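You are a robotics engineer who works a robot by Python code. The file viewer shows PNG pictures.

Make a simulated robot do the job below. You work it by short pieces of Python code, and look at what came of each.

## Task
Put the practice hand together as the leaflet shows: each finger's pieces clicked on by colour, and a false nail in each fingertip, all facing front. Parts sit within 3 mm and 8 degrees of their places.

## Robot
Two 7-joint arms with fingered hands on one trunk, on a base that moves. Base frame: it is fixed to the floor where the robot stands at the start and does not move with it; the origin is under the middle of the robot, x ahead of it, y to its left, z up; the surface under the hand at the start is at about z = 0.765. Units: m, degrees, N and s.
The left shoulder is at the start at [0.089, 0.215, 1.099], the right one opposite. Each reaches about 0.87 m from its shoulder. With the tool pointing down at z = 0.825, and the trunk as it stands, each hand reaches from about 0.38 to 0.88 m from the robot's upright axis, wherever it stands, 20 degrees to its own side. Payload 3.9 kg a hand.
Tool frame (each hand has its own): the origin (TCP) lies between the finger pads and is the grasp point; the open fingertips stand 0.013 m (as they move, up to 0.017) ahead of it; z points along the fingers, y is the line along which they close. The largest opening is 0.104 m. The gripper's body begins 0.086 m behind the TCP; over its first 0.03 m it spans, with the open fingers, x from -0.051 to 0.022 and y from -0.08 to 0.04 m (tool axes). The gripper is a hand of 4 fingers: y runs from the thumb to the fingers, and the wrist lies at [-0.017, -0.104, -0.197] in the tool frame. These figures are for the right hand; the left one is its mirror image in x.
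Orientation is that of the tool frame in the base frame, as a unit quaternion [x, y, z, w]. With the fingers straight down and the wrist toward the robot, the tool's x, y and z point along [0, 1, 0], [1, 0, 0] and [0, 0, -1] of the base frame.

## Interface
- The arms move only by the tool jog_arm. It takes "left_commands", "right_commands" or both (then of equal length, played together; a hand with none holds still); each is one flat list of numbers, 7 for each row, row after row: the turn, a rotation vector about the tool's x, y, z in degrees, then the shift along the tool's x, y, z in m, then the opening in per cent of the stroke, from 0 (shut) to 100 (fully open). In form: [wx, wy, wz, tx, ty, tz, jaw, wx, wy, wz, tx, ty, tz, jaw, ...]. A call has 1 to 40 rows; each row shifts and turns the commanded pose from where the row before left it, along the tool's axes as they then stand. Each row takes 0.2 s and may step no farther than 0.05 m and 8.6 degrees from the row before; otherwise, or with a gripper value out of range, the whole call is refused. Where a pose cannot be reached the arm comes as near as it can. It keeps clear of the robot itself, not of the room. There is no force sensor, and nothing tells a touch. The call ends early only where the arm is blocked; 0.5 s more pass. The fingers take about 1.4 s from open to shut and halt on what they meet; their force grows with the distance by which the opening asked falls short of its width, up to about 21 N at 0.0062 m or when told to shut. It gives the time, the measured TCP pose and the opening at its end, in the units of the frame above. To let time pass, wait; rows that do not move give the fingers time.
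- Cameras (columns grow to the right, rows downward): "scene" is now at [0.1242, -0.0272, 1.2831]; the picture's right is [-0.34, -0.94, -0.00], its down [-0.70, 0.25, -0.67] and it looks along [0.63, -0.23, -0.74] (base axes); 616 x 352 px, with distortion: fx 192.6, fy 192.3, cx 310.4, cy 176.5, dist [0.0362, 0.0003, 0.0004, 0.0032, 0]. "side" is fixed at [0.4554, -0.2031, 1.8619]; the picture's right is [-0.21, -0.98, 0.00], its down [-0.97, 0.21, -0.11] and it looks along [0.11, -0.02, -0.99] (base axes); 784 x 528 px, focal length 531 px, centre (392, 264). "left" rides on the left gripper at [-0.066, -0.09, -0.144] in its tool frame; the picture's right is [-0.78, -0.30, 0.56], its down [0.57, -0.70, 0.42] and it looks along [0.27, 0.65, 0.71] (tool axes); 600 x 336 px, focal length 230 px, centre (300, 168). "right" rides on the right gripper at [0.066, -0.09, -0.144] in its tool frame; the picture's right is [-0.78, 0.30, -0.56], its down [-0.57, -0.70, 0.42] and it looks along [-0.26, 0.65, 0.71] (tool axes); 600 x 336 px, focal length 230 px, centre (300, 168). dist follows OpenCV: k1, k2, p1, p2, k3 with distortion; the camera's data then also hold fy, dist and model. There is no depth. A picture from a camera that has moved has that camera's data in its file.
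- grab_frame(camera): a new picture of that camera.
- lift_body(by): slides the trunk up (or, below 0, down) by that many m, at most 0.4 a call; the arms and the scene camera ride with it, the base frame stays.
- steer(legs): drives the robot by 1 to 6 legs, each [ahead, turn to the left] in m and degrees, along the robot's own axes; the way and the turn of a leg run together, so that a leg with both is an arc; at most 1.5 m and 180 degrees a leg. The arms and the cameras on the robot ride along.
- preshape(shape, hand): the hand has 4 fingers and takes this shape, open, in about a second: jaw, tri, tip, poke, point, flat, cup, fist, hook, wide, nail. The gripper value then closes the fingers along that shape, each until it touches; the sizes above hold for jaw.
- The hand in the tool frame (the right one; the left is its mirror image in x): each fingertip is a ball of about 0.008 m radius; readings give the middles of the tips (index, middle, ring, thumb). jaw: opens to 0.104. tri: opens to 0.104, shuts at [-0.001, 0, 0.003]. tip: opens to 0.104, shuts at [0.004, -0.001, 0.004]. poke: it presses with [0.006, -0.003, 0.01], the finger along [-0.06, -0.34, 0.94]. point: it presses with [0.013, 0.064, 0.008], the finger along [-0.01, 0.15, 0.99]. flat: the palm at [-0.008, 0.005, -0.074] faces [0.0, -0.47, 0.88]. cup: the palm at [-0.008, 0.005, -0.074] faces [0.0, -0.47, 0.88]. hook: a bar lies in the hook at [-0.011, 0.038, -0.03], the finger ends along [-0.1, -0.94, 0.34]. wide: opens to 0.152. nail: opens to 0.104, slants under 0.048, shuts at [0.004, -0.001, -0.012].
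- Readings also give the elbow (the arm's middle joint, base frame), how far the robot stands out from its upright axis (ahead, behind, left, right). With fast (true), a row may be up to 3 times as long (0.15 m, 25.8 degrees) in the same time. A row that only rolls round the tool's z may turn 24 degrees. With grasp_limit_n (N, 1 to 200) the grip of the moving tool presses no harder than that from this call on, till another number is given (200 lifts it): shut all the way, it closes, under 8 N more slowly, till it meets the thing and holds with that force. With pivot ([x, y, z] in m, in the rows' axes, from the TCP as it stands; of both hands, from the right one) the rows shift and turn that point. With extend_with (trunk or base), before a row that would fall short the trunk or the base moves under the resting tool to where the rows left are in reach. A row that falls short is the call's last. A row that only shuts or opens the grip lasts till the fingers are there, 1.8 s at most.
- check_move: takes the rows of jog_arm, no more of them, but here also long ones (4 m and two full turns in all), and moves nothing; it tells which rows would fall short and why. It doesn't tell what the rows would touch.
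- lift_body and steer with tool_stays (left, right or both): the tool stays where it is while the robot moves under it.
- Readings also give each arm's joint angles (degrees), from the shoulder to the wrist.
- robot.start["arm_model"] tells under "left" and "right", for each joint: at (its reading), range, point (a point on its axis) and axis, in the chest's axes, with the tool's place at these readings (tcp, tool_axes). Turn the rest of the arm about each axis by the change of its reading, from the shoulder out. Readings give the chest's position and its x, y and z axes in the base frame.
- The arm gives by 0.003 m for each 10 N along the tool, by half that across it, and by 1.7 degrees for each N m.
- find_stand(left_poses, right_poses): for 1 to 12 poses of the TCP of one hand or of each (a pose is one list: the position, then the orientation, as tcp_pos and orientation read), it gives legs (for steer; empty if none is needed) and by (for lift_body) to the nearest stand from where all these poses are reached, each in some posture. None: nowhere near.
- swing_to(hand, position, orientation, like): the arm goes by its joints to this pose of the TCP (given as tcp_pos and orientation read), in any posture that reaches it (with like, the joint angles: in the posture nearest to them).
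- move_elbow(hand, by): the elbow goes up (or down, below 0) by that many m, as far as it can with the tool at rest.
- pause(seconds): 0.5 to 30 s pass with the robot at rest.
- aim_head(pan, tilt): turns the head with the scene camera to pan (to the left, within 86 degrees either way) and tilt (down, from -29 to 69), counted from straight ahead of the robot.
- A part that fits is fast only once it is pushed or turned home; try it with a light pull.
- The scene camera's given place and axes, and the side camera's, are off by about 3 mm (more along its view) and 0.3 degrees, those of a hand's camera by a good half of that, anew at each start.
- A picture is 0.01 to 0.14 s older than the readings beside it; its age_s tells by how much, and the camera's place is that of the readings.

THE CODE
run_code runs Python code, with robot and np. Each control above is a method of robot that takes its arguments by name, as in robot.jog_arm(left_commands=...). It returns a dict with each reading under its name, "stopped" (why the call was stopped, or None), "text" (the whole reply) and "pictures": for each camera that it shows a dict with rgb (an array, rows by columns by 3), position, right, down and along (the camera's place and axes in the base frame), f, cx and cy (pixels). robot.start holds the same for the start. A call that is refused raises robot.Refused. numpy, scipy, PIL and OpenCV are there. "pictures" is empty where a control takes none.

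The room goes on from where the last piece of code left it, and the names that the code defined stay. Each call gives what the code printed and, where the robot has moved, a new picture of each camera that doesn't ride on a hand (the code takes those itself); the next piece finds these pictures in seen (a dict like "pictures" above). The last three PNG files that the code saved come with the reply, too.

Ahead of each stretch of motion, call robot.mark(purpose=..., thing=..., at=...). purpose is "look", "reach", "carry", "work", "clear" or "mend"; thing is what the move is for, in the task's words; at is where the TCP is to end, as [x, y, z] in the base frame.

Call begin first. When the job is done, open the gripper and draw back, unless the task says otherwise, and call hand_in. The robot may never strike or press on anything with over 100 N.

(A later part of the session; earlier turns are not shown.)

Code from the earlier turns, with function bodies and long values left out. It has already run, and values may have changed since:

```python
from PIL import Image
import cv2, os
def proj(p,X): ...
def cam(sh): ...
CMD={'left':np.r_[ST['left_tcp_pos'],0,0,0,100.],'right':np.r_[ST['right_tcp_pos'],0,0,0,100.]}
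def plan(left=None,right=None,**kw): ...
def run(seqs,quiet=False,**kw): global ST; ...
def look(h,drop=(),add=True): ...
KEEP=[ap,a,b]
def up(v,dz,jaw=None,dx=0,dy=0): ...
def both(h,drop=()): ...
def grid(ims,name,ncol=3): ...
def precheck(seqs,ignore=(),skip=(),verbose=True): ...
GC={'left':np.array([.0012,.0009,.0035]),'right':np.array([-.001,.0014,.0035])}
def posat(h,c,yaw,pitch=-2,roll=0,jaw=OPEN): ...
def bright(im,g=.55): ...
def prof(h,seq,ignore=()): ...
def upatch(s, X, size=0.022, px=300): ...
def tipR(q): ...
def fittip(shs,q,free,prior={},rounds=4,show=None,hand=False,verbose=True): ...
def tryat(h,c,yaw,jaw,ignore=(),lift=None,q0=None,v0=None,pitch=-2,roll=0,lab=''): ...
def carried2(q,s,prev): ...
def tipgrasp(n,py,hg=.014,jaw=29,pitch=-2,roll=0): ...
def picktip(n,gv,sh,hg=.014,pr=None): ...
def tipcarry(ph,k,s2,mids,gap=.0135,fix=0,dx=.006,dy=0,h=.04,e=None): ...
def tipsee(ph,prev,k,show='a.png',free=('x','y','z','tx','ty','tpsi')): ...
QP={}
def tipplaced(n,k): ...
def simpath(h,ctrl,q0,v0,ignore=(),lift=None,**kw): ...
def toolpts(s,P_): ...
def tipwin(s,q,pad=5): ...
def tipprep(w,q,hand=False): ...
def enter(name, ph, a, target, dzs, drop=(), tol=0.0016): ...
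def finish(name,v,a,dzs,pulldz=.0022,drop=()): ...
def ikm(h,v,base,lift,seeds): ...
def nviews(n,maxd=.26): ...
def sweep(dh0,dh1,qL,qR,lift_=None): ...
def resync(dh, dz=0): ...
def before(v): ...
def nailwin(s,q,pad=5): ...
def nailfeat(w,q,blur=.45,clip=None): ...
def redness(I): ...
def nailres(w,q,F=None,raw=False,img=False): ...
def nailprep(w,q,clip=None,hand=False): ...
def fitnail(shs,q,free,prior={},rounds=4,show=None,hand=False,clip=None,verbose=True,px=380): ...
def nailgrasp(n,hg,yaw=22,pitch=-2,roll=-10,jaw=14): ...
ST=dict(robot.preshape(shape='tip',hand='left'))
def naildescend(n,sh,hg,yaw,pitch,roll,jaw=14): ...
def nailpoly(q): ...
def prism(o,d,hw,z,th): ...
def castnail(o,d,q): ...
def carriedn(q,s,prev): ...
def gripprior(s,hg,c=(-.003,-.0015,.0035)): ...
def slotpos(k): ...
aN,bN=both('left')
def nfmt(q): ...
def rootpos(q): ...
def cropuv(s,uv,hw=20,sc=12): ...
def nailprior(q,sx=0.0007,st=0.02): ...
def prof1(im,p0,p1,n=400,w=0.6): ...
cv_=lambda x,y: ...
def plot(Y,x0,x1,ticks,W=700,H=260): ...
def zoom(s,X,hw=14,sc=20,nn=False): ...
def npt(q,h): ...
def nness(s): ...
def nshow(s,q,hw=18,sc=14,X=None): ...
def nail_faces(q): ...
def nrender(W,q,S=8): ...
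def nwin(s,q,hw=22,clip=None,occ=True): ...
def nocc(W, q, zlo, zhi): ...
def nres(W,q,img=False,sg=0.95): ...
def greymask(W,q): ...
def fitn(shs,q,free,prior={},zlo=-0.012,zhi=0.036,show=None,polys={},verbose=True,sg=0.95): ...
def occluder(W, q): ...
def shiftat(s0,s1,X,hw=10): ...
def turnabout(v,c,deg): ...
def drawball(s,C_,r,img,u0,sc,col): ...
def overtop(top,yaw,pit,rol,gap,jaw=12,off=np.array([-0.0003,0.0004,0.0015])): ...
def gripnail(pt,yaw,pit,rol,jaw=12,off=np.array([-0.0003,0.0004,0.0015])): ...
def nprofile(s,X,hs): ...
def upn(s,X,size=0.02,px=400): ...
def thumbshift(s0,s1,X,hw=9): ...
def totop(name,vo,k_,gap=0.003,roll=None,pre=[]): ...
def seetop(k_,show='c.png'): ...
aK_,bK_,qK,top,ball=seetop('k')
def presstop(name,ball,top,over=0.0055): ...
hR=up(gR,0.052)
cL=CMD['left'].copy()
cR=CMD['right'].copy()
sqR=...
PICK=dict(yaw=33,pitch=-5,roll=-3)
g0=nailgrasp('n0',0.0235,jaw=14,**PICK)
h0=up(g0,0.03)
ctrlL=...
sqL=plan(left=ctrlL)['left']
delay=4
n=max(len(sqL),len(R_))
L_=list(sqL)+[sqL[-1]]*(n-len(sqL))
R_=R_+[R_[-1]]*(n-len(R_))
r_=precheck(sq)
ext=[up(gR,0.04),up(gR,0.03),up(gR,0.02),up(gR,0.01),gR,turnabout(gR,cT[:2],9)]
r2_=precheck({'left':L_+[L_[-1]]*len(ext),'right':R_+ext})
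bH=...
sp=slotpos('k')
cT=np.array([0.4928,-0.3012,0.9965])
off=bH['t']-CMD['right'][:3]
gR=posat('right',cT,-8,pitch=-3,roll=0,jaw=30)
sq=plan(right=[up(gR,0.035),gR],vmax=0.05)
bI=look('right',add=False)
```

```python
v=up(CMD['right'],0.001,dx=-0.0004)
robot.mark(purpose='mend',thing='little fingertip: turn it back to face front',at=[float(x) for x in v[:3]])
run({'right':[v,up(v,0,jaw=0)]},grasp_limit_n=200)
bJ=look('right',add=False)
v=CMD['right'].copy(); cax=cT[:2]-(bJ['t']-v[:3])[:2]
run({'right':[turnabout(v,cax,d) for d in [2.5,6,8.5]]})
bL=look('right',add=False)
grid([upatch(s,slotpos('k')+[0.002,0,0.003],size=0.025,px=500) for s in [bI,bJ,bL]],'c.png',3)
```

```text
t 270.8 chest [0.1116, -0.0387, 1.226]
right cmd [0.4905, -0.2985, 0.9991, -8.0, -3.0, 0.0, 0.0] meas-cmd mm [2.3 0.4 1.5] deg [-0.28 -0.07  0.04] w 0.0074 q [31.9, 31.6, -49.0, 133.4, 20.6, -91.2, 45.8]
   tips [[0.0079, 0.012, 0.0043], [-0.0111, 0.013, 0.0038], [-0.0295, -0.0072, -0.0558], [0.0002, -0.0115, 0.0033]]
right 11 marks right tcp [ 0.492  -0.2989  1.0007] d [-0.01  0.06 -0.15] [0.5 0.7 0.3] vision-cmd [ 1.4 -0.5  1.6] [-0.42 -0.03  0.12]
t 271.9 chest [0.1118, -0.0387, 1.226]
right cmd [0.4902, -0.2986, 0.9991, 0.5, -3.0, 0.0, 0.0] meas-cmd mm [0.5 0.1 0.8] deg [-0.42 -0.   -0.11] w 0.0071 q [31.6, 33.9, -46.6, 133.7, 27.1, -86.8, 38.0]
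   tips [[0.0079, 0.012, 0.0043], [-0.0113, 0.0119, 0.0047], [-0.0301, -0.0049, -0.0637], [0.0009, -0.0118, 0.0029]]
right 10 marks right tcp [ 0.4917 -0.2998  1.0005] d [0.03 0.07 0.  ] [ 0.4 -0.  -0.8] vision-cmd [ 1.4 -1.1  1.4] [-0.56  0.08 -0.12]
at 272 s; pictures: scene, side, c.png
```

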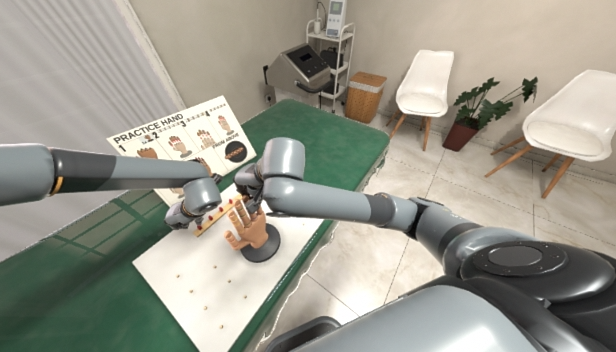

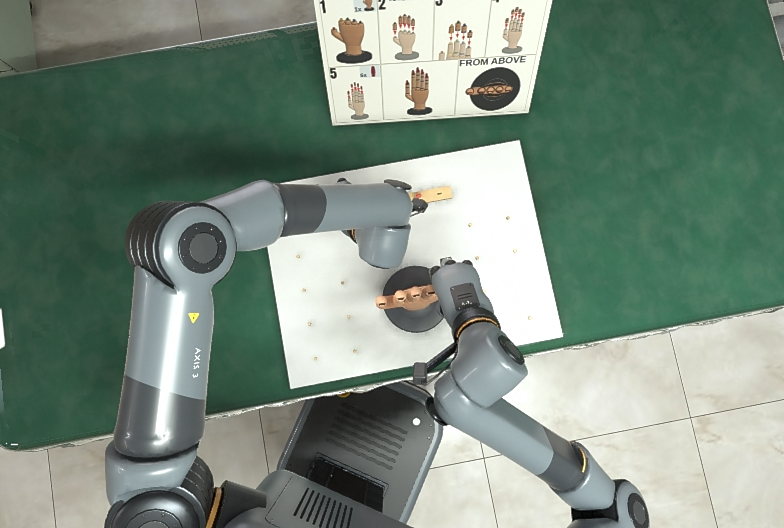

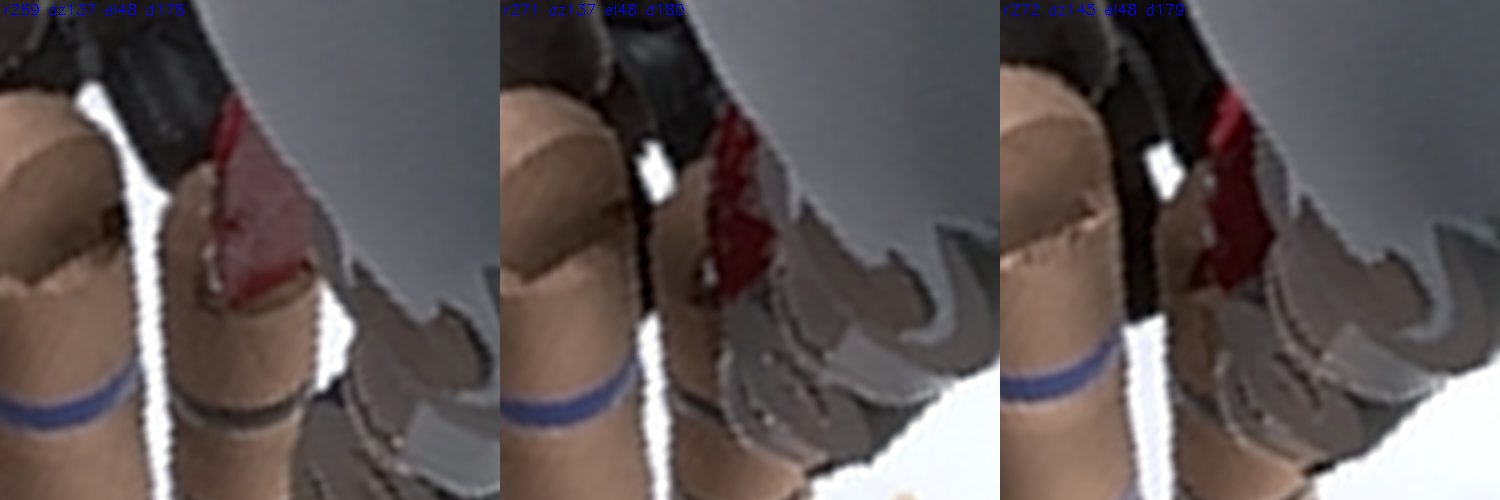

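```python
u=np.ravel(proj(cam(bJ),slotpos('k')+[0.003,0.003,0.004]))
def rawz(s,u,hw=18,sc=13,g=0.45):
    im=np.array(s['p']['rgb']); u0,v0=int(round(u[0])),int(round(u[1]))
    return cv2.resize(np.array(bright(im[v0-hw:v0+hw,u0-hw:u0+hw],g)),None,fx=sc,fy=sc,interpolation=cv2.INTER_CUBIC)
ims=[rawz(s,u) for s in [bI,bJ,bL]]
def corner(psi,sgn=1,z=0):
    q=QP['k']; a=np.radians(psi); p=np.array([-q['u0'],sgn*np.sqrt(q['r']**2-q['u0']**2)])
    return np.array([0.4928+np.cos(a)*p[0]-np.sin(a)*p[1],-0.3012+np.sin(a)*p[0]+np.cos(a)*p[1],slotpos('k')[2]+z])
o_=np.round(u).astype(int)-18
ims2=[]
for I_,s in zip(ims,[bI,bJ,bL]):
    I2=I_.copy()
    for psi,col in [(-9,(0,255,255)),(-1,(255,255,0))]:
        U=(proj(cam(s),corner(psi))[0]-o_+0.5)*13-0.5; cv2.circle(I2,tuple(np.round(U).astype(int)),2,col,-1)
    ims2.append(I2)
Image.fromarray(np.vstack([np.hstack(ims),np.hstack(ims2)])).save('c.png')
```

```text
at 272 s; pictures: c.png
```

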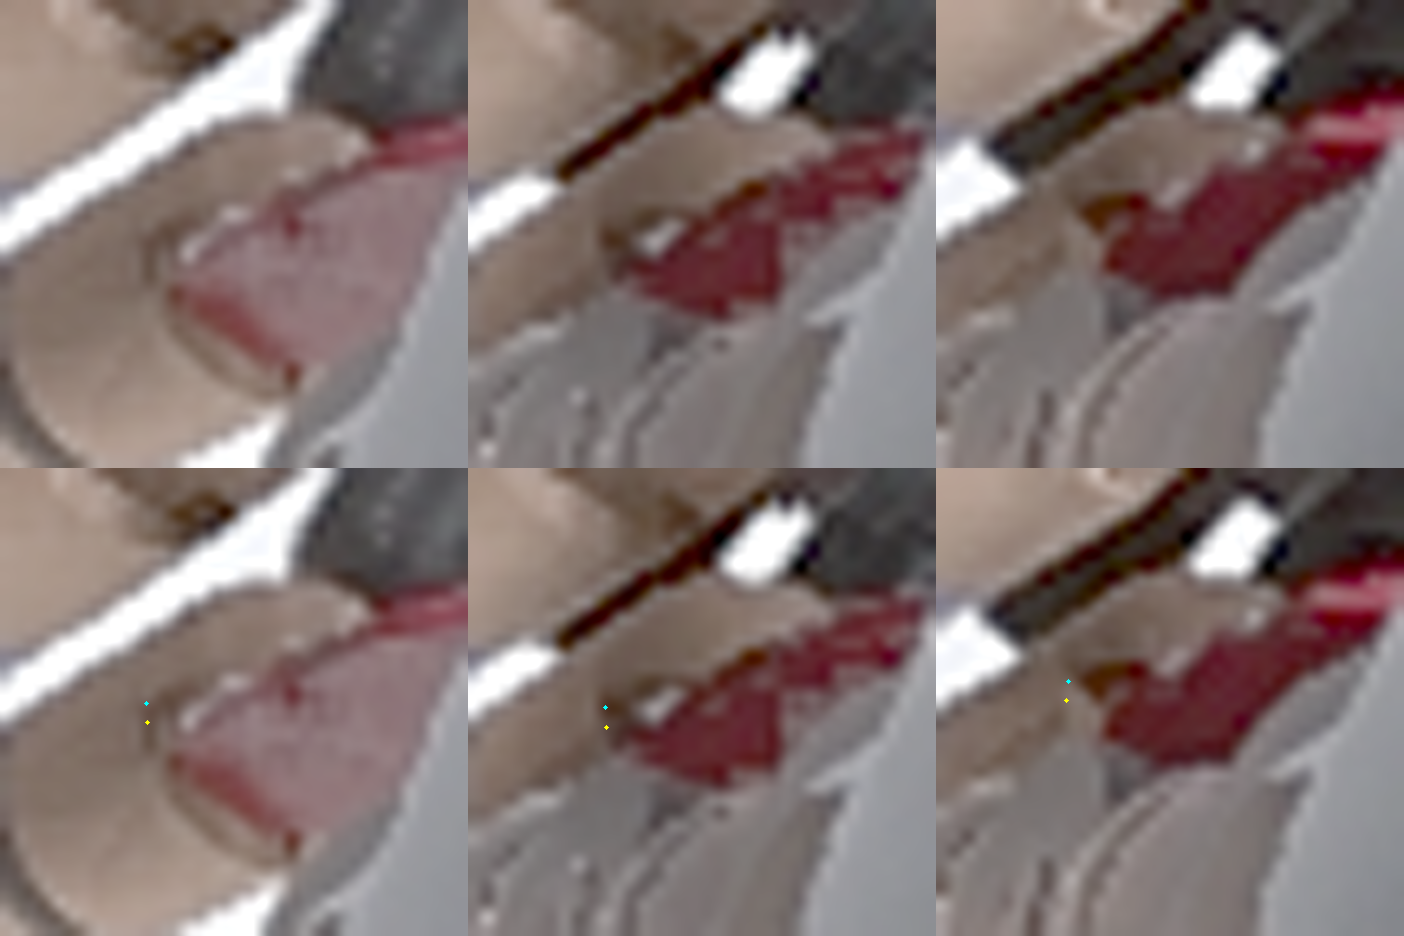

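```python
v=CMD['right'].copy()
rows=[turnabout(v,cax,d) for d in [3.5,7]]
run({'right':rows})
bM=look('right',add=False)
def cornerview(shs,name='c.png'):
    ims=[];ims2=[]
    for s in shs:
        I_=rawz(s,u); I2=I_.copy()
        for psi,col in [(-9,(0,255,255)),(-1,(255,255,0))]:
            U=(proj(cam(s),corner(psi))[0]-o_+0.5)*13-0.5; cv2.circle(I2,tuple(np.round(U).astype(int)),2,col,-1)
        # outline of the cylinder for reference
        o=np.array(s['p']['position']); e=np.cross(cT-o,[0,0,1]); e/=np.linalg.norm(e)
        U=(proj(cam(s),np.array([cT-e*0.00865+[0,0,z] for z in (-0.01,0.01)]))-o_+0.5)*13-0.5; cv2.line(I2,tuple(np.round(U[0]).astype(int)),tuple(np.round(U[1]).astype(int)),(0,255,0),1)
        ims.append(I_); ims2.append(I2)
    Image.fromarray(np.vstack([np.hstack(ims),np.hstack(ims2)])).save(name)
cornerview([bJ,bL,bM])
for p in ST['right_fingertips']: print(np.round((bM['t']+bM['R']@np.array(p))*1e3,1))
```

```text
t 272.7 chest [0.1118, -0.039, 1.226]
right cmd [0.49, -0.2988, 0.9991, 7.5, -3.0, 0.0, 0.0] meas-cmd mm [ 0.4 -0.1  0.7] deg [-0.52  0.04 -0.13] w 0.007 q [31.6, 35.6, -44.6, 133.6, 33.1, -83.4, 31.1]
   tips [[0.0079, 0.012, 0.0043], [-0.0113, 0.0119, 0.0047], [-0.0297, -0.0044, -0.0649], [0.0009, -0.0118, 0.0029]]
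right 9 marks right tcp [ 0.4914 -0.3003  1.0003] d [-0.1   0.09  0.16] [-0.2 -0.6 -0.1] vision-cmd [ 1.4 -1.6  1.2] [-0.51  0.09 -0.27]
[ 502.5 -291.   996.5]
[ 504.9 -310.   996.3]
[ 487.5 -330.2 1065.1]
[ 479.8 -300.9  996.8]
at 273 s; pictures: scene, side, c.png
```

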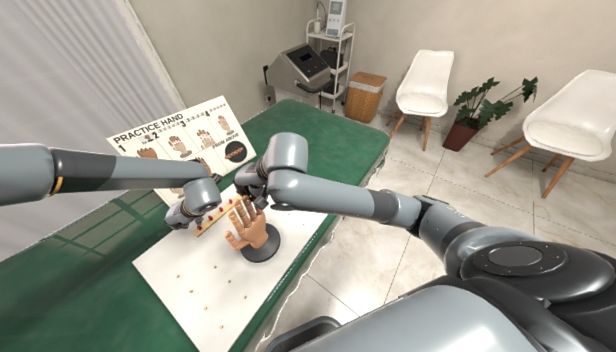

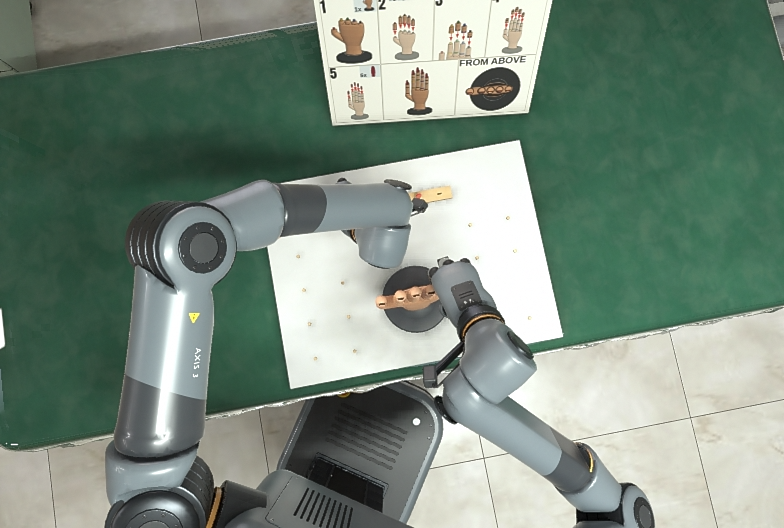

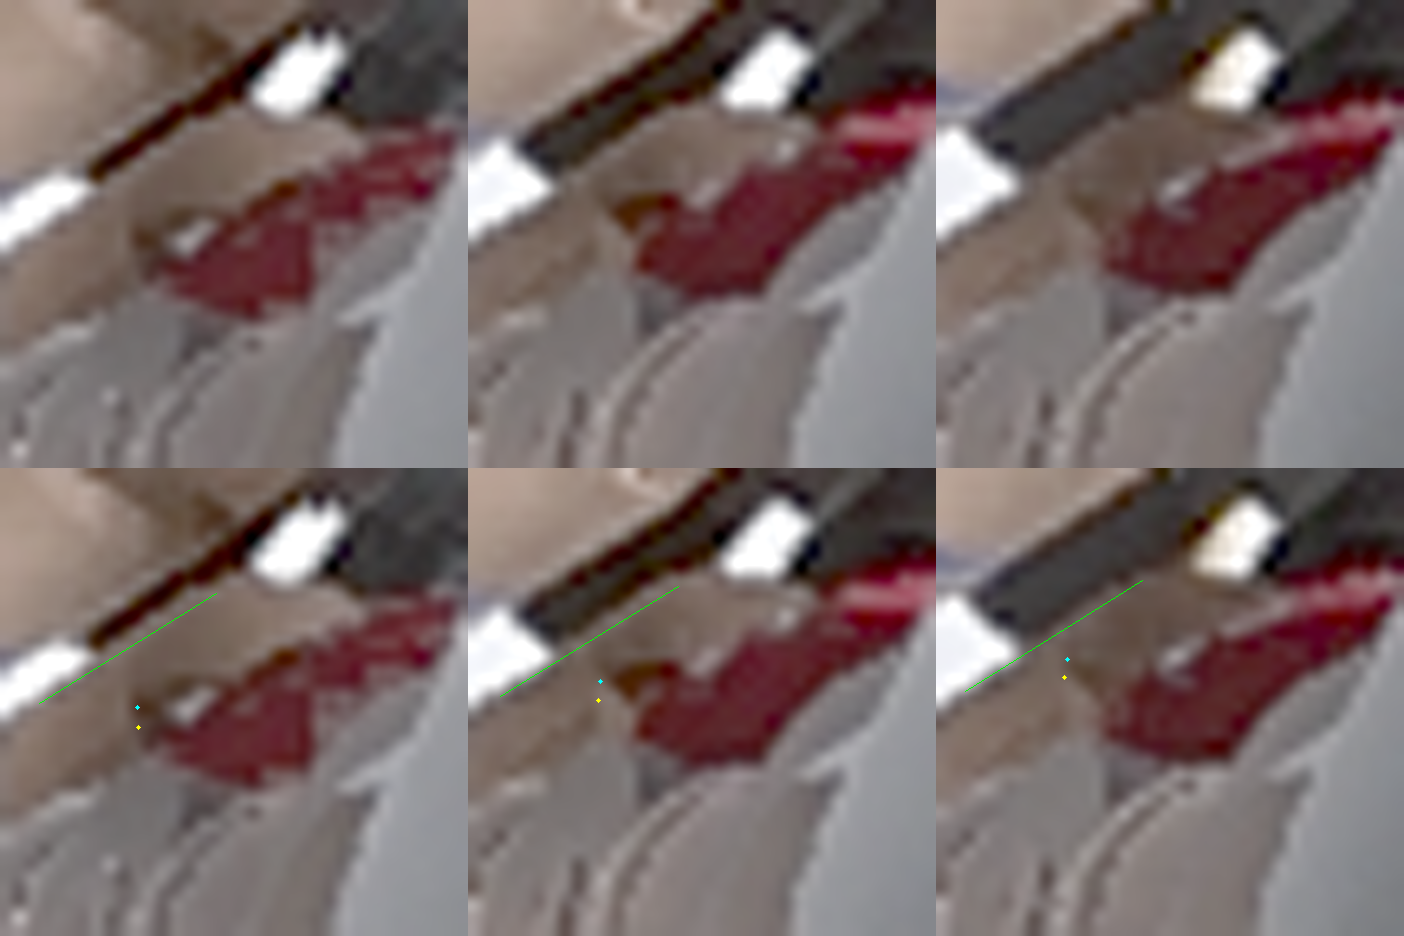

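```python
v=CMD['right'].copy(); v1=turnabout(v,cax,1.5); v2=turnabout(v,cax,-4.5)
run({'right':[v1,v1,v2]},quiet=True)
bO=look('right',add=False)
robot.mark(purpose='work',thing='little fingertip: press home',at=[float(x) for x in v2[:3]])
run({'right':[up(v2,-0.002),up(v2,-0.0042)]},quiet=True)
bO2=look('right',add=False)
robot.mark(purpose='work',thing='little fingertip: light pull to try the fit',at=[float(x) for x in v2[:3]])
run({'right':[up(v2,-0.001),up(v2,0.0022)]},quiet=True)
bO3=look('right',add=False)
print('press: hand moved',np.round((bO2['t']-bO['t'])*1e3,1),' pull: hand moved',np.round((bO3['t']-bO['t'])*1e3,1))
cornerview([bO,bO2,bO3])
grid([upatch(s,slotpos('k')+[0.004,0,-0.03],size=0.05,px=450) for s in [bO,bO2,bO3]],'d.png',3)
```

```text
right 11 marks right tcp [ 0.491  -0.2995  1.0007] d [ 0.16 -0.02 -0.21] [ 0.1 -0.1 -0.9] vision-cmd [ 0.9 -0.8  1.7] [-0.27 -0.27  0.11]
right 11 marks right tcp [ 0.4914 -0.2997  0.9997] d [ 0.1   0.06 -0.04] [ 0.  -0.1 -0.4] vision-cmd [ 1.3 -1.1  4.8] [-0.26 -0.23 -0.08]
right 11 marks right tcp [ 0.4912 -0.2997  1.0005] d [ 0.07  0.   -0.05] [-0.4 -0.3 -0.7] vision-cmd [ 1.  -1.1 -0.8] [-0.15  0.27 -0.07]
press: hand moved [ 0.4 -0.3 -1. ]  pull: hand moved [ 0.1 -0.3 -0.3]
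at 275 s; pictures: scene, side, c.png, d.png
```

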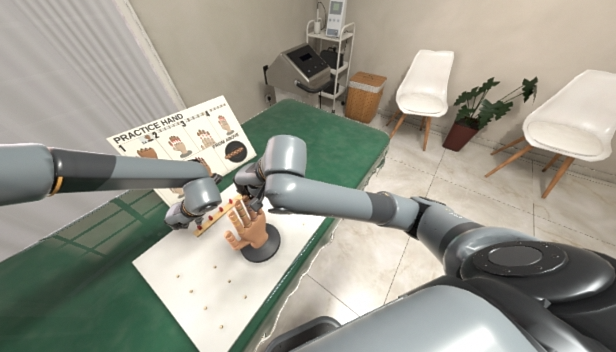

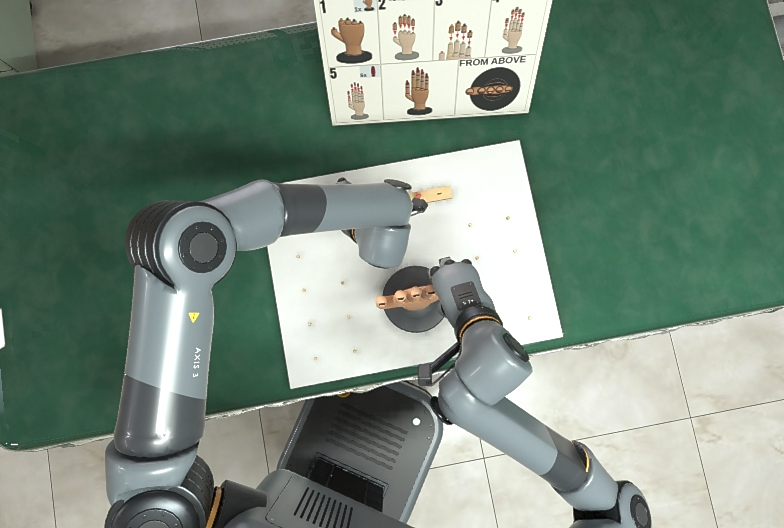

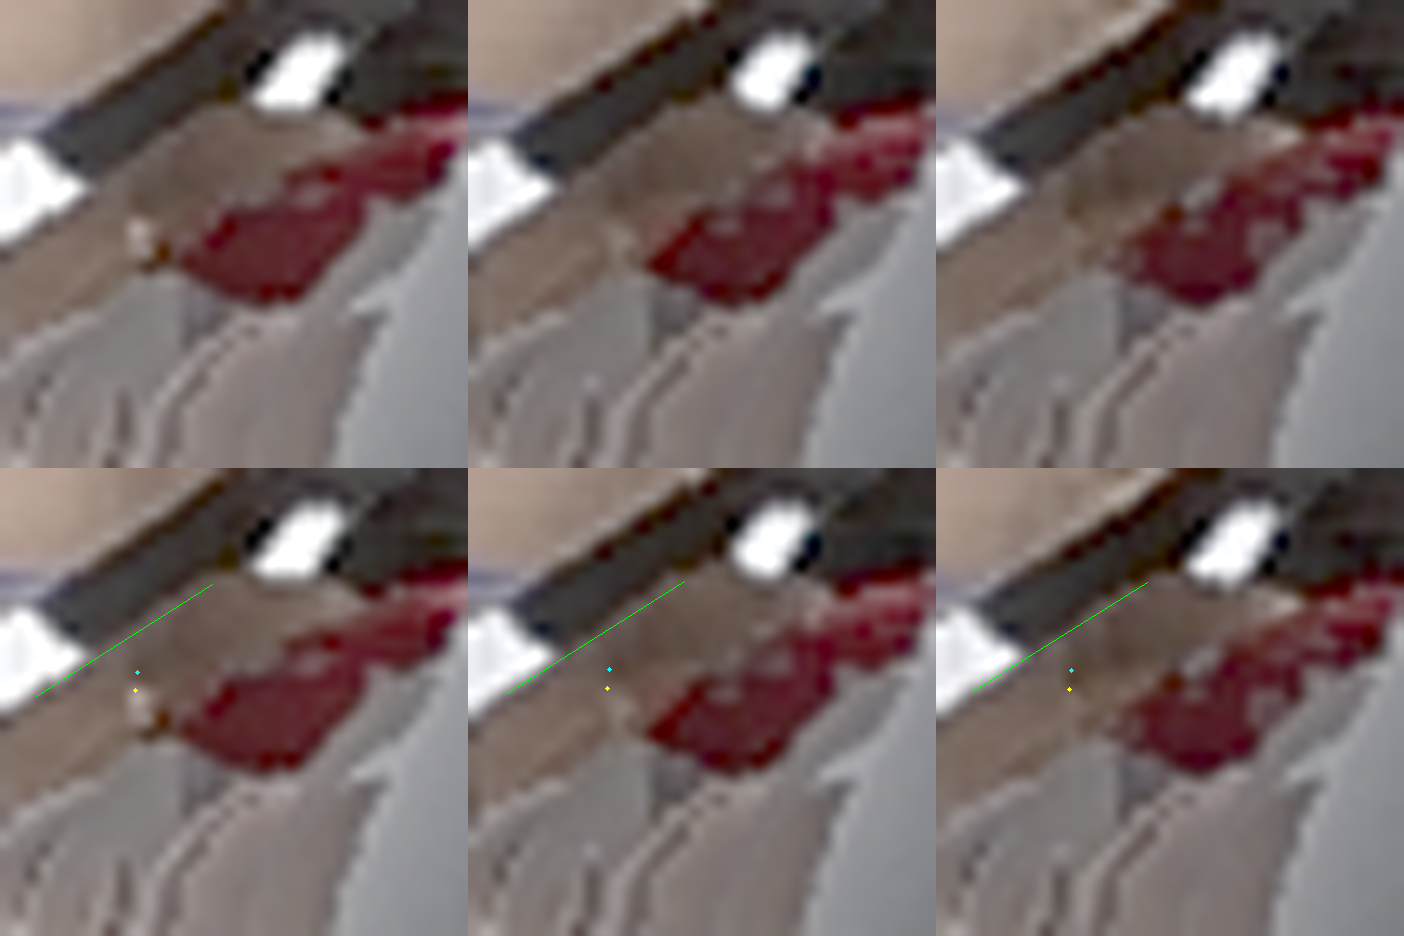

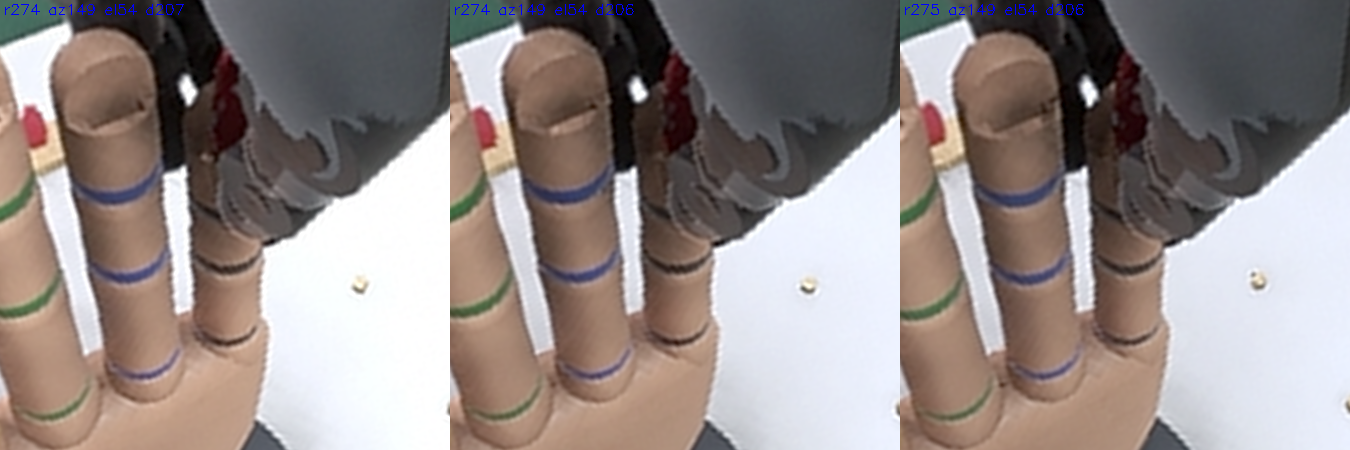

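```python
robot.mark(purpose='clear',thing='little fingertip',at=[float(v2[0]),float(v2[1]),float(v2[2]+0.052)])
run({'right':[v2,up(v2,0,jaw=30)]},quiet=True)
bP2=look('right',add=False)
cornerview([bI,bP2])
sp=slotpos('k')
for s in [bI,bP2]:
    qq=fittip([s],dict(QP['k']),['x','y','tpsi'],prior={'x':(0.4928,0.0004),'y':(-0.3012,0.0004)},rounds=4,hand=True)
    qq=fitnail([s],dict(qK),['x','y','tx','ty','tpsi'],prior={'x':(sp[0],0.0004),'y':(sp[1]-0.0003,0.0006),'tx':(0,0.05),'ty':(0,0.05)},rounds=4,hand=True,clip=sp[2])
grid([upatch(s,slotpos('k')+[0.002,0,0.003],size=0.02,px=600) for s in [bI,bP2]],'d.png',2)
```

```text
right 11 marks right tcp [ 0.4915 -0.2999  1.0009] d [ 0.06  0.   -0.1 ] [-0.1 -0.6 -1. ] vision-cmd [ 1.4 -1.2  1.8] [-0.18  0.2  -0.06]
tip {'x': 492.8, 'y': -301.2, 'z': 984.6, 'tx': 0.0, 'ty': 0.0, 'tpsi': -9.7, 'r': 8.6, 'H': 29.0, 'hd': 0.0, 'dl': 10.0, 'u0': 3.2, 'ts': 2.8, 'ws': 9.8, 'hr': 3.8} sd {'x': 0.04, 'y': 0.04, 'tpsi': 2.07} sg [np.float64(7.2)]
nail {'x': 488.2, 'y': -300.6, 'z': 1001.0, 'tx': -0.0, 'ty': 1.2, 'tpsi': -4.8} sd {'x': 0.29, 'y': 0.3, 'tx': 1.71, 'ty': 1.24, 'tpsi': 3.26} sg [7.7]
tip {'x': 493.2, 'y': -301.6, 'z': 984.6, 'tx': 0.0, 'ty': 0.0, 'tpsi': -16.3, 'r': 8.6, 'H': 29.0, 'hd': 0.0, 'dl': 10.0, 'u0': 3.2, 'ts': 2.8, 'ws': 9.8, 'hr': 3.8} sd {'x': 0.04, 'y': 0.03, 'tpsi': 1.84} sg [np.float64(9.8)]
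nail {'x': 488.1, 'y': -301.1, 'z': 1001.0, 'tx': 0.2, 'ty': 1.9, 'tpsi': 6.3} sd {'x': 0.27, 'y': 0.28, 'tx': 1.32, 'ty': 1.22, 'tpsi': 1.62} sg [10.8]
at 277 s; pictures: scene, side, c.png, d.png
```

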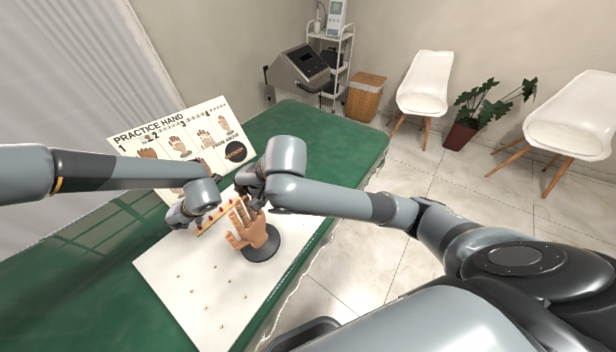

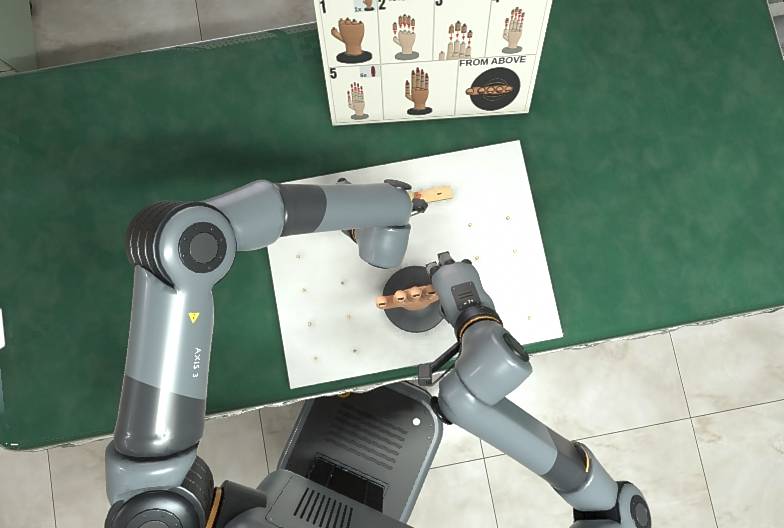

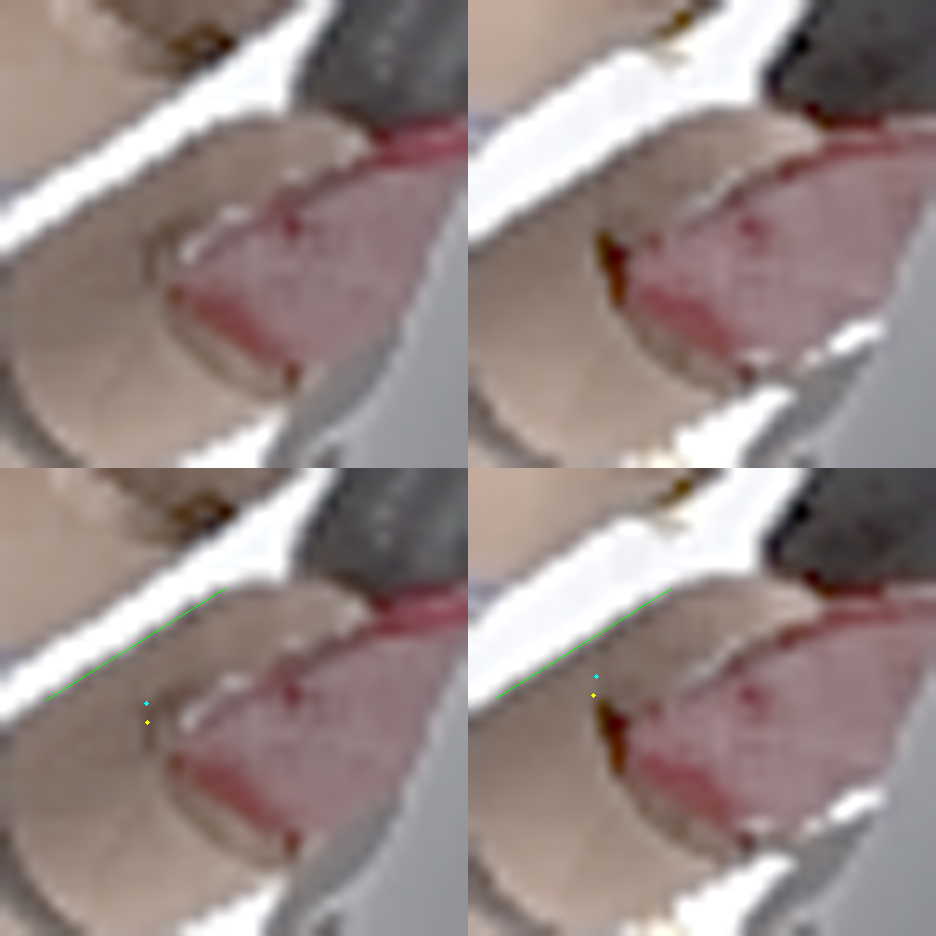

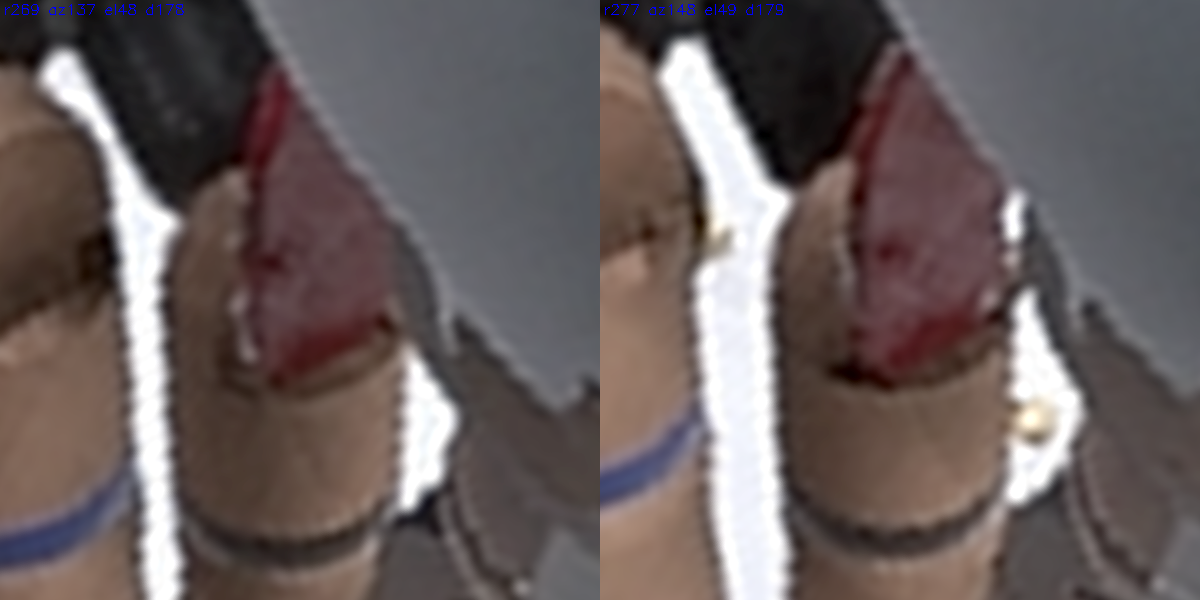

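```python
v=up(CMD['right'],0,jaw=0)
robot.mark(purpose='mend',thing='little fingertip: turn it back to face front',at=[float(x) for x in v[:3]])
run({'right':[v]},quiet=True)
bQ1=look('right',add=False)
v1=turnabout(v,cax,-10); 
run({'right':[turnabout(v,cax,-3.5),turnabout(v,cax,-7.5),v1]},quiet=True)
bQ2=look('right',add=False); print(ST['right_fingertips'])
cornerview([bP2,bQ1,bQ2])
```

```text
right 11 marks right tcp [ 0.4921 -0.2997  1.0001] d [ 0.05  0.03 -0.02] [ 0.3  0.8 -0.4] vision-cmd [ 1.9 -1.1  1. ] [-0.21  0.21 -0.06]
right 10 marks right tcp [ 0.4925 -0.2997  1.0002] d [-0.    0.09 -0.08] [0.4 0.4 0.3] vision-cmd [ 2.  -1.2  1.2] [-0.37 -0.08 -0.02]
[[0.0088, 0.0121, 0.0034], [-0.0111, 0.0117, 0.0042], [-0.0299, -0.004, -0.0656], [-0.0011, -0.0126, 0.0021]]
at 280 s; pictures: scene, side, c.png
```

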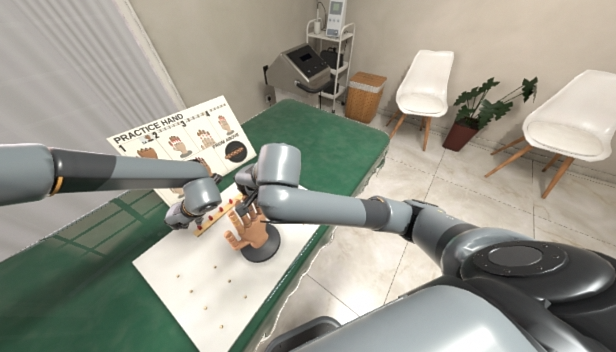

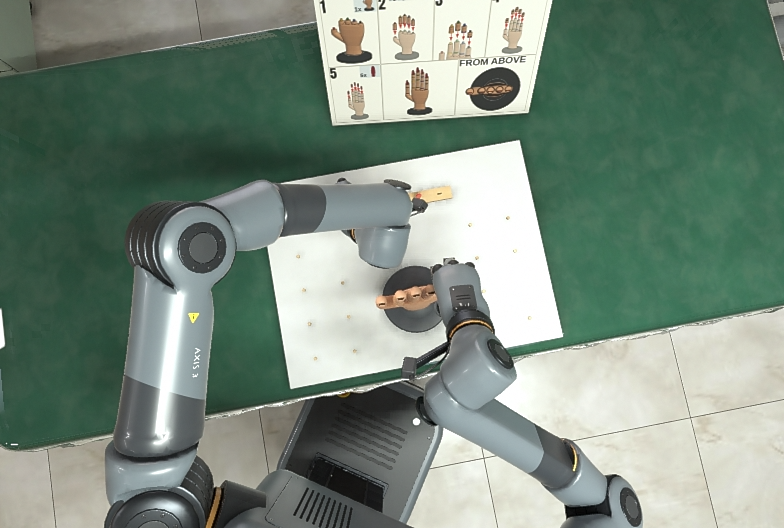

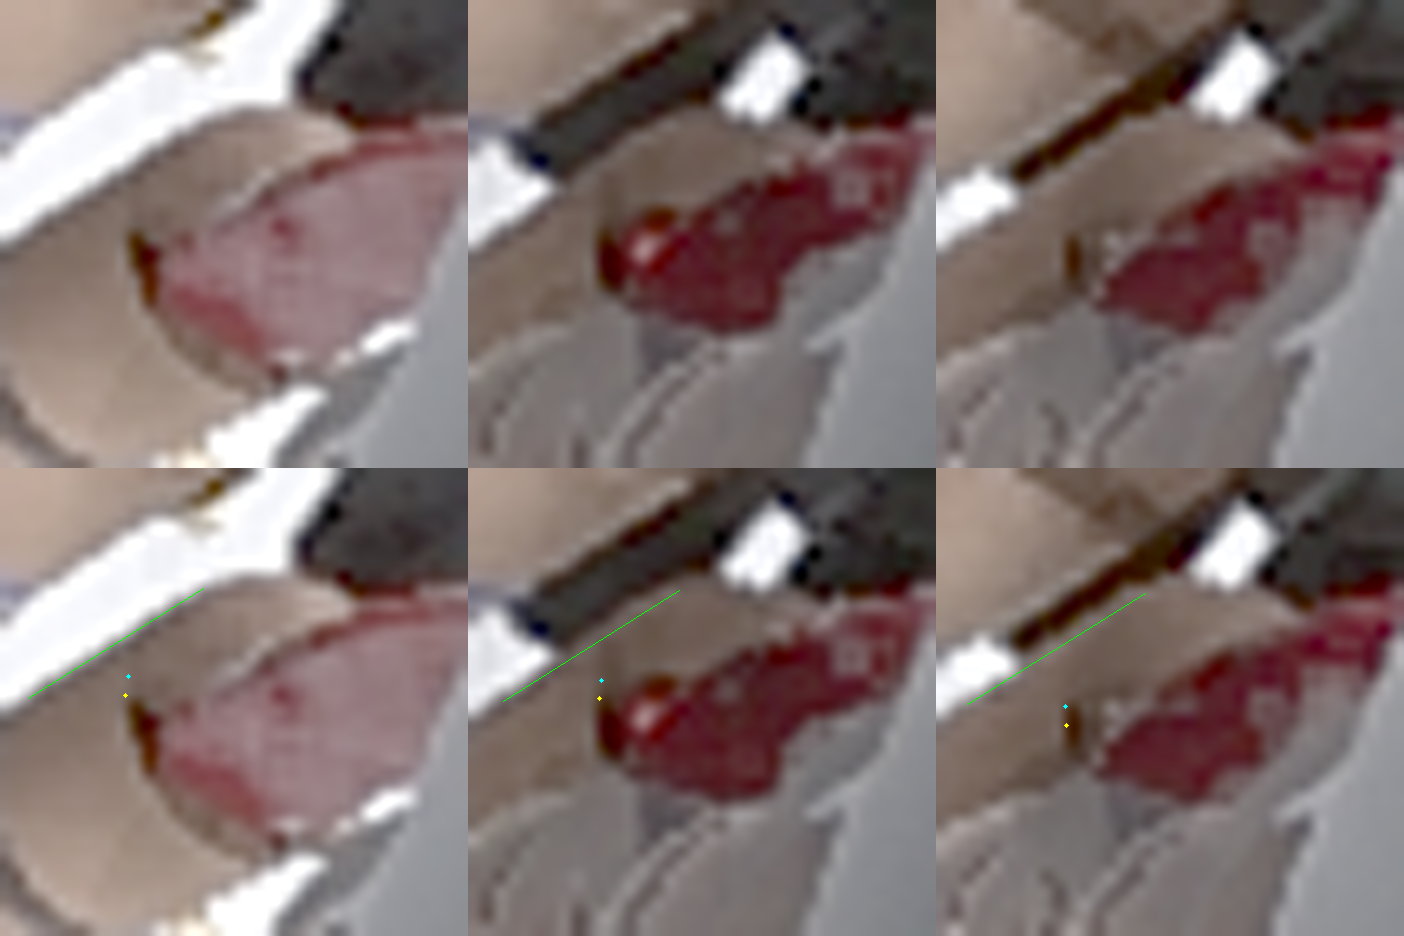

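```python
v=CMD['right'].copy(); v2=turnabout(v,cax,3)
run({'right':[v2,up(v2,0,jaw=30)]},quiet=True)
bQ3=look('right',add=False)
cornerview([bI,bP2,bQ3])
def topview(s,z,c=None,size=0.012,px=400):
    c=np.array([0.4928,-0.3012]) if c is None else c
    t=np.linspace(-size,size,px); yy,xx=np.meshgrid(-t,-t)   # up = +x, right = -y
    P_=np.stack([c[0]+xx,c[1]+yy,np.full_like(xx,z)],-1).reshape(-1,3)
    U=proj(cam(s),P_).reshape(px,px,2).astype(np.float32)
    return np.array(bright(cv2.remap(np.array(s['p']['rgb']),U[...,0],U[...,1],cv2.INTER_CUBIC),0.55))
ims=[]
for s in [bH,bI,bP2,bQ3]:
    I_=topview(s,slotpos('k')[2]).copy(); cv2.circle(I_,(200,200),int(8.65/24*400),(0,255,0),1)
    for xx in [-3.2,-5.6]: cv2.line(I_,(20,int(200-xx/24*400)),(60,int(200-xx/24*400)),(0,255,255),1); cv2.line(I_,(340,int(200-xx/24*400)),(380,int(200-xx/24*400)),(0,255,255),1)
    ims.append(I_)
Image.fromarray(np.hstack(ims)).save('d.png')
for s in [bQ3]:
    for p0 in [-0.1,0.05]:
        q_=dict(qK); q_['tpsi']=p0
        qq=fitnail([s],q_,['x','y','tx','ty','tpsi'],prior={'x':(sp[0],0.0004),'y':(sp[1]-0.0003,0.0006),'tx':(0,0.03),'ty':(0,0.03)},rounds=4,hand=True,clip=sp[2])
```

```text
right 9 marks right tcp [ 0.4925 -0.2998  1.0001] d [-0.03  0.   -0.04] [-0.3 -0.1 -1.1] vision-cmd [ 2.1 -1.3  1. ] [-0.28  0.    0.09]
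nail {'x': 487.9, 'y': -301.0, 'z': 1001.0, 'tx': 0.2, 'ty': 0.2, 'tpsi': -19.4} sd {'x': 0.25, 'y': 0.3, 'tx': 1.11, 'ty': 0.93, 'tpsi': 3.49} sg [10.9]
nail {'x': 488.0, 'y': -300.9, 'z': 1001.0, 'tx': 0.0, 'ty': 0.6, 'tpsi': -13.7} sd {'x': 0.26, 'y': 0.3, 'tx': 1.1, 'ty': 0.96, 'tpsi': 3.74} sg [10.9]
at 281 s; pictures: scene, side, c.png, d.png
```

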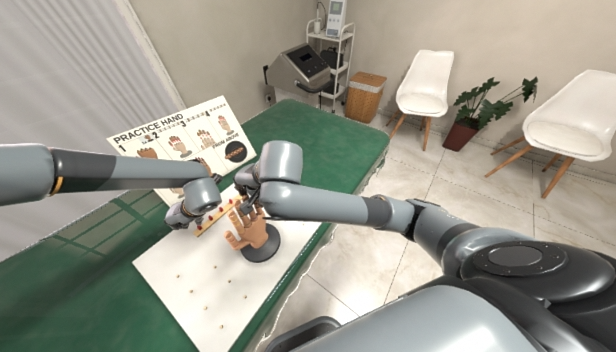

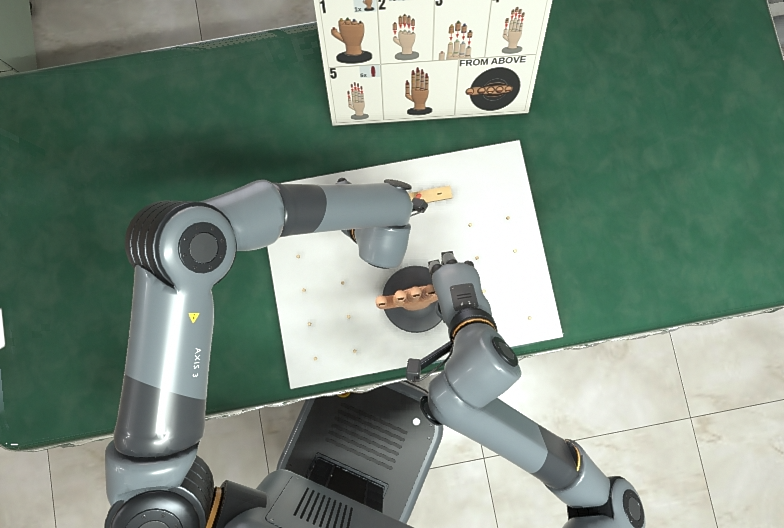

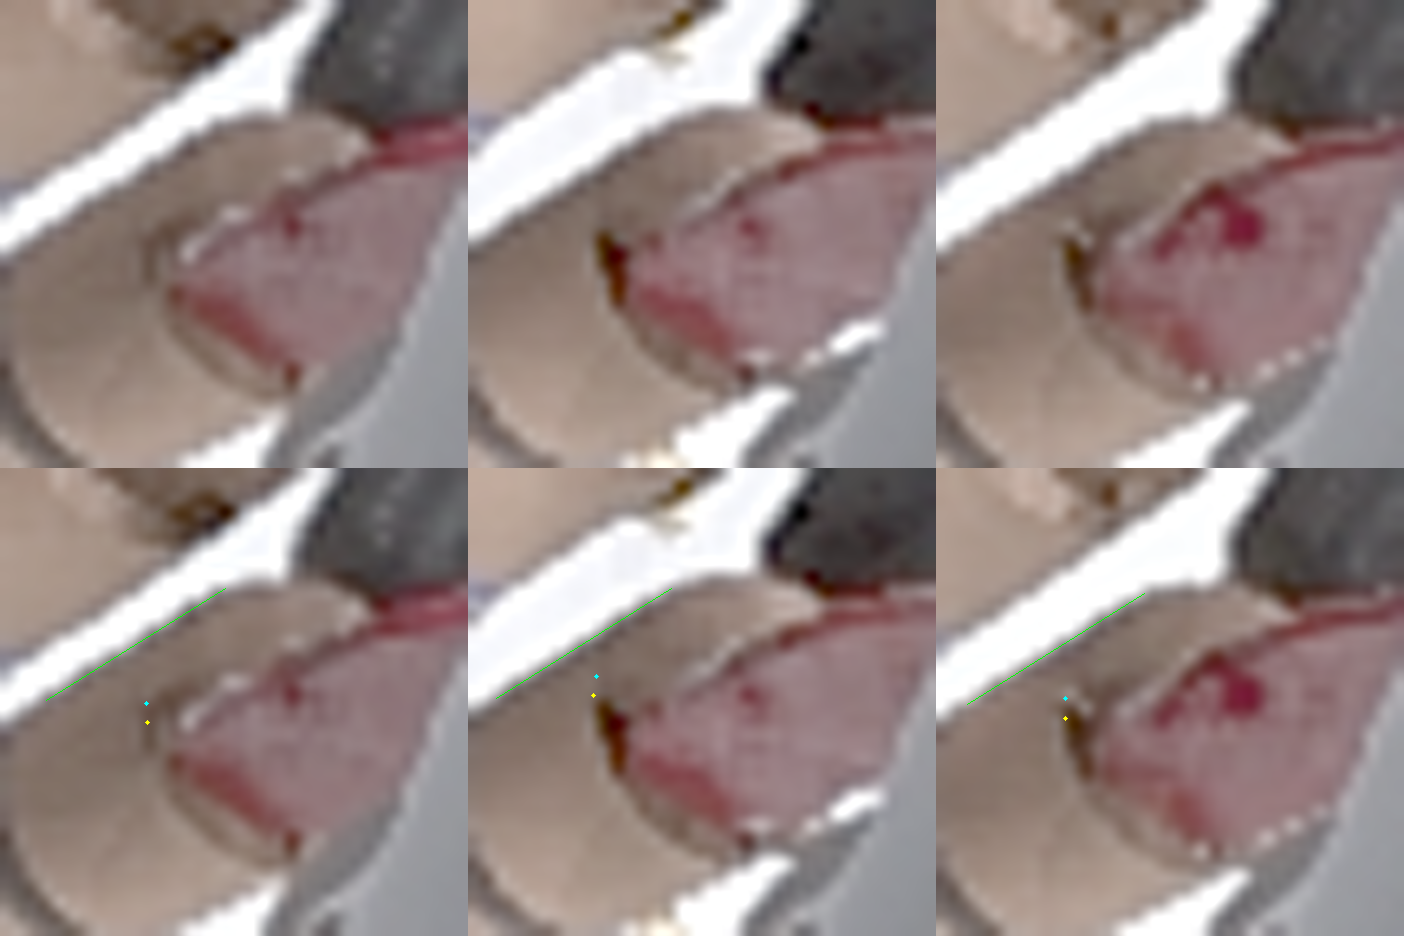

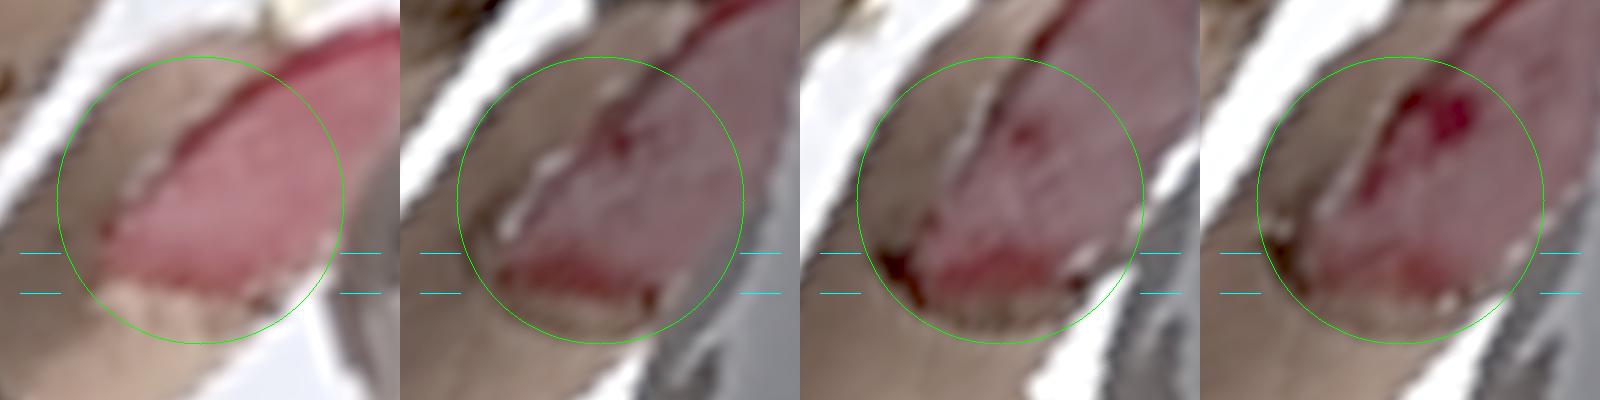

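```python
v=CMD['right'].copy()
sq=plan(right=[up(v,0.03),hR],vmax=0.08)
prof('right',sq['right'],ignore=('k',))
robot.mark(purpose='clear',thing='little fingertip',at=[float(x) for x in hR[:3]])
run(sq,quiet=True)
bH2=look('right',add=False); KEEP.append(bH2)
for s in [bH,bH2]:
    for p0 in [-0.15,0.02]:
        q_=dict(qK); q_['tpsi']=p0
        qq=fitnail([s],q_,['x','y','tx','ty','tpsi'],prior={'x':(sp[0],0.0004),'y':(sp[1]-0.0003,0.0006),'tx':(0,0.03),'ty':(0,0.03)},rounds=5,hand=True,clip=sp[2])
ims=[]
for s in [bH,bH2]:
    I_=topview(s,slotpos('k')[2],size=0.014,px=560).copy(); cv2.circle(I_,(280,280),int(8.65*20),(0,255,0),1); ims.append(I_)
Image.fromarray(np.hstack(ims)).save('d.png')
u2=np.ravel(proj(cam(bH),slotpos('k')+[0.002,0,0.008]))
Image.fromarray(np.hstack([rawz(s,u2,g=0.7,sc=16) for s in [bH,bH2]])).save('c.png')
```

```text
5:m3 9:i3 13:th2 | joint margin 9
right 11 marks right tcp [ 0.4945 -0.2997  1.0539] d [ 0.03 -0.04 -0.09] [-0.4  0.  -1.3] vision-cmd [ 2.4 -0.3  2. ] [-0.19 -0.13  0.19]
nail {'x': 488.2, 'y': -300.6, 'z': 1001.0, 'tx': 0.2, 'ty': 0.4, 'tpsi': -7.1} sd {'x': 0.13, 'y': 0.15, 'tx': 0.41, 'ty': 0.31, 'tpsi': 1.16} sg [12.3]
nail {'x': 488.2, 'y': -300.6, 'z': 1001.0, 'tx': 0.1, 'ty': 0.4, 'tpsi': -6.8} sd {'x': 0.13, 'y': 0.17, 'tx': 0.45, 'ty': 0.34, 'tpsi': 1.21} sg [12.6]
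nail {'x': 488.4, 'y': -300.7, 'z': 1001.0, 'tx': 0.1, 'ty': 0.0, 'tpsi': -7.8} sd {'x': 0.13, 'y': 0.16, 'tx': 0.46, 'ty': 0.28, 'tpsi': 1.28} sg [14.5]
nail {'x': 488.4, 'y': -300.5, 'z': 1001.0, 'tx': 0.2, 'ty': 0.2, 'tpsi': -4.8} sd {'x': 0.14, 'y': 0.18, 'tx': 0.52, 'ty': 0.29, 'tpsi': 1.37} sg [14.2]
at 282 s; pictures: scene, side, d.png, c.png
```

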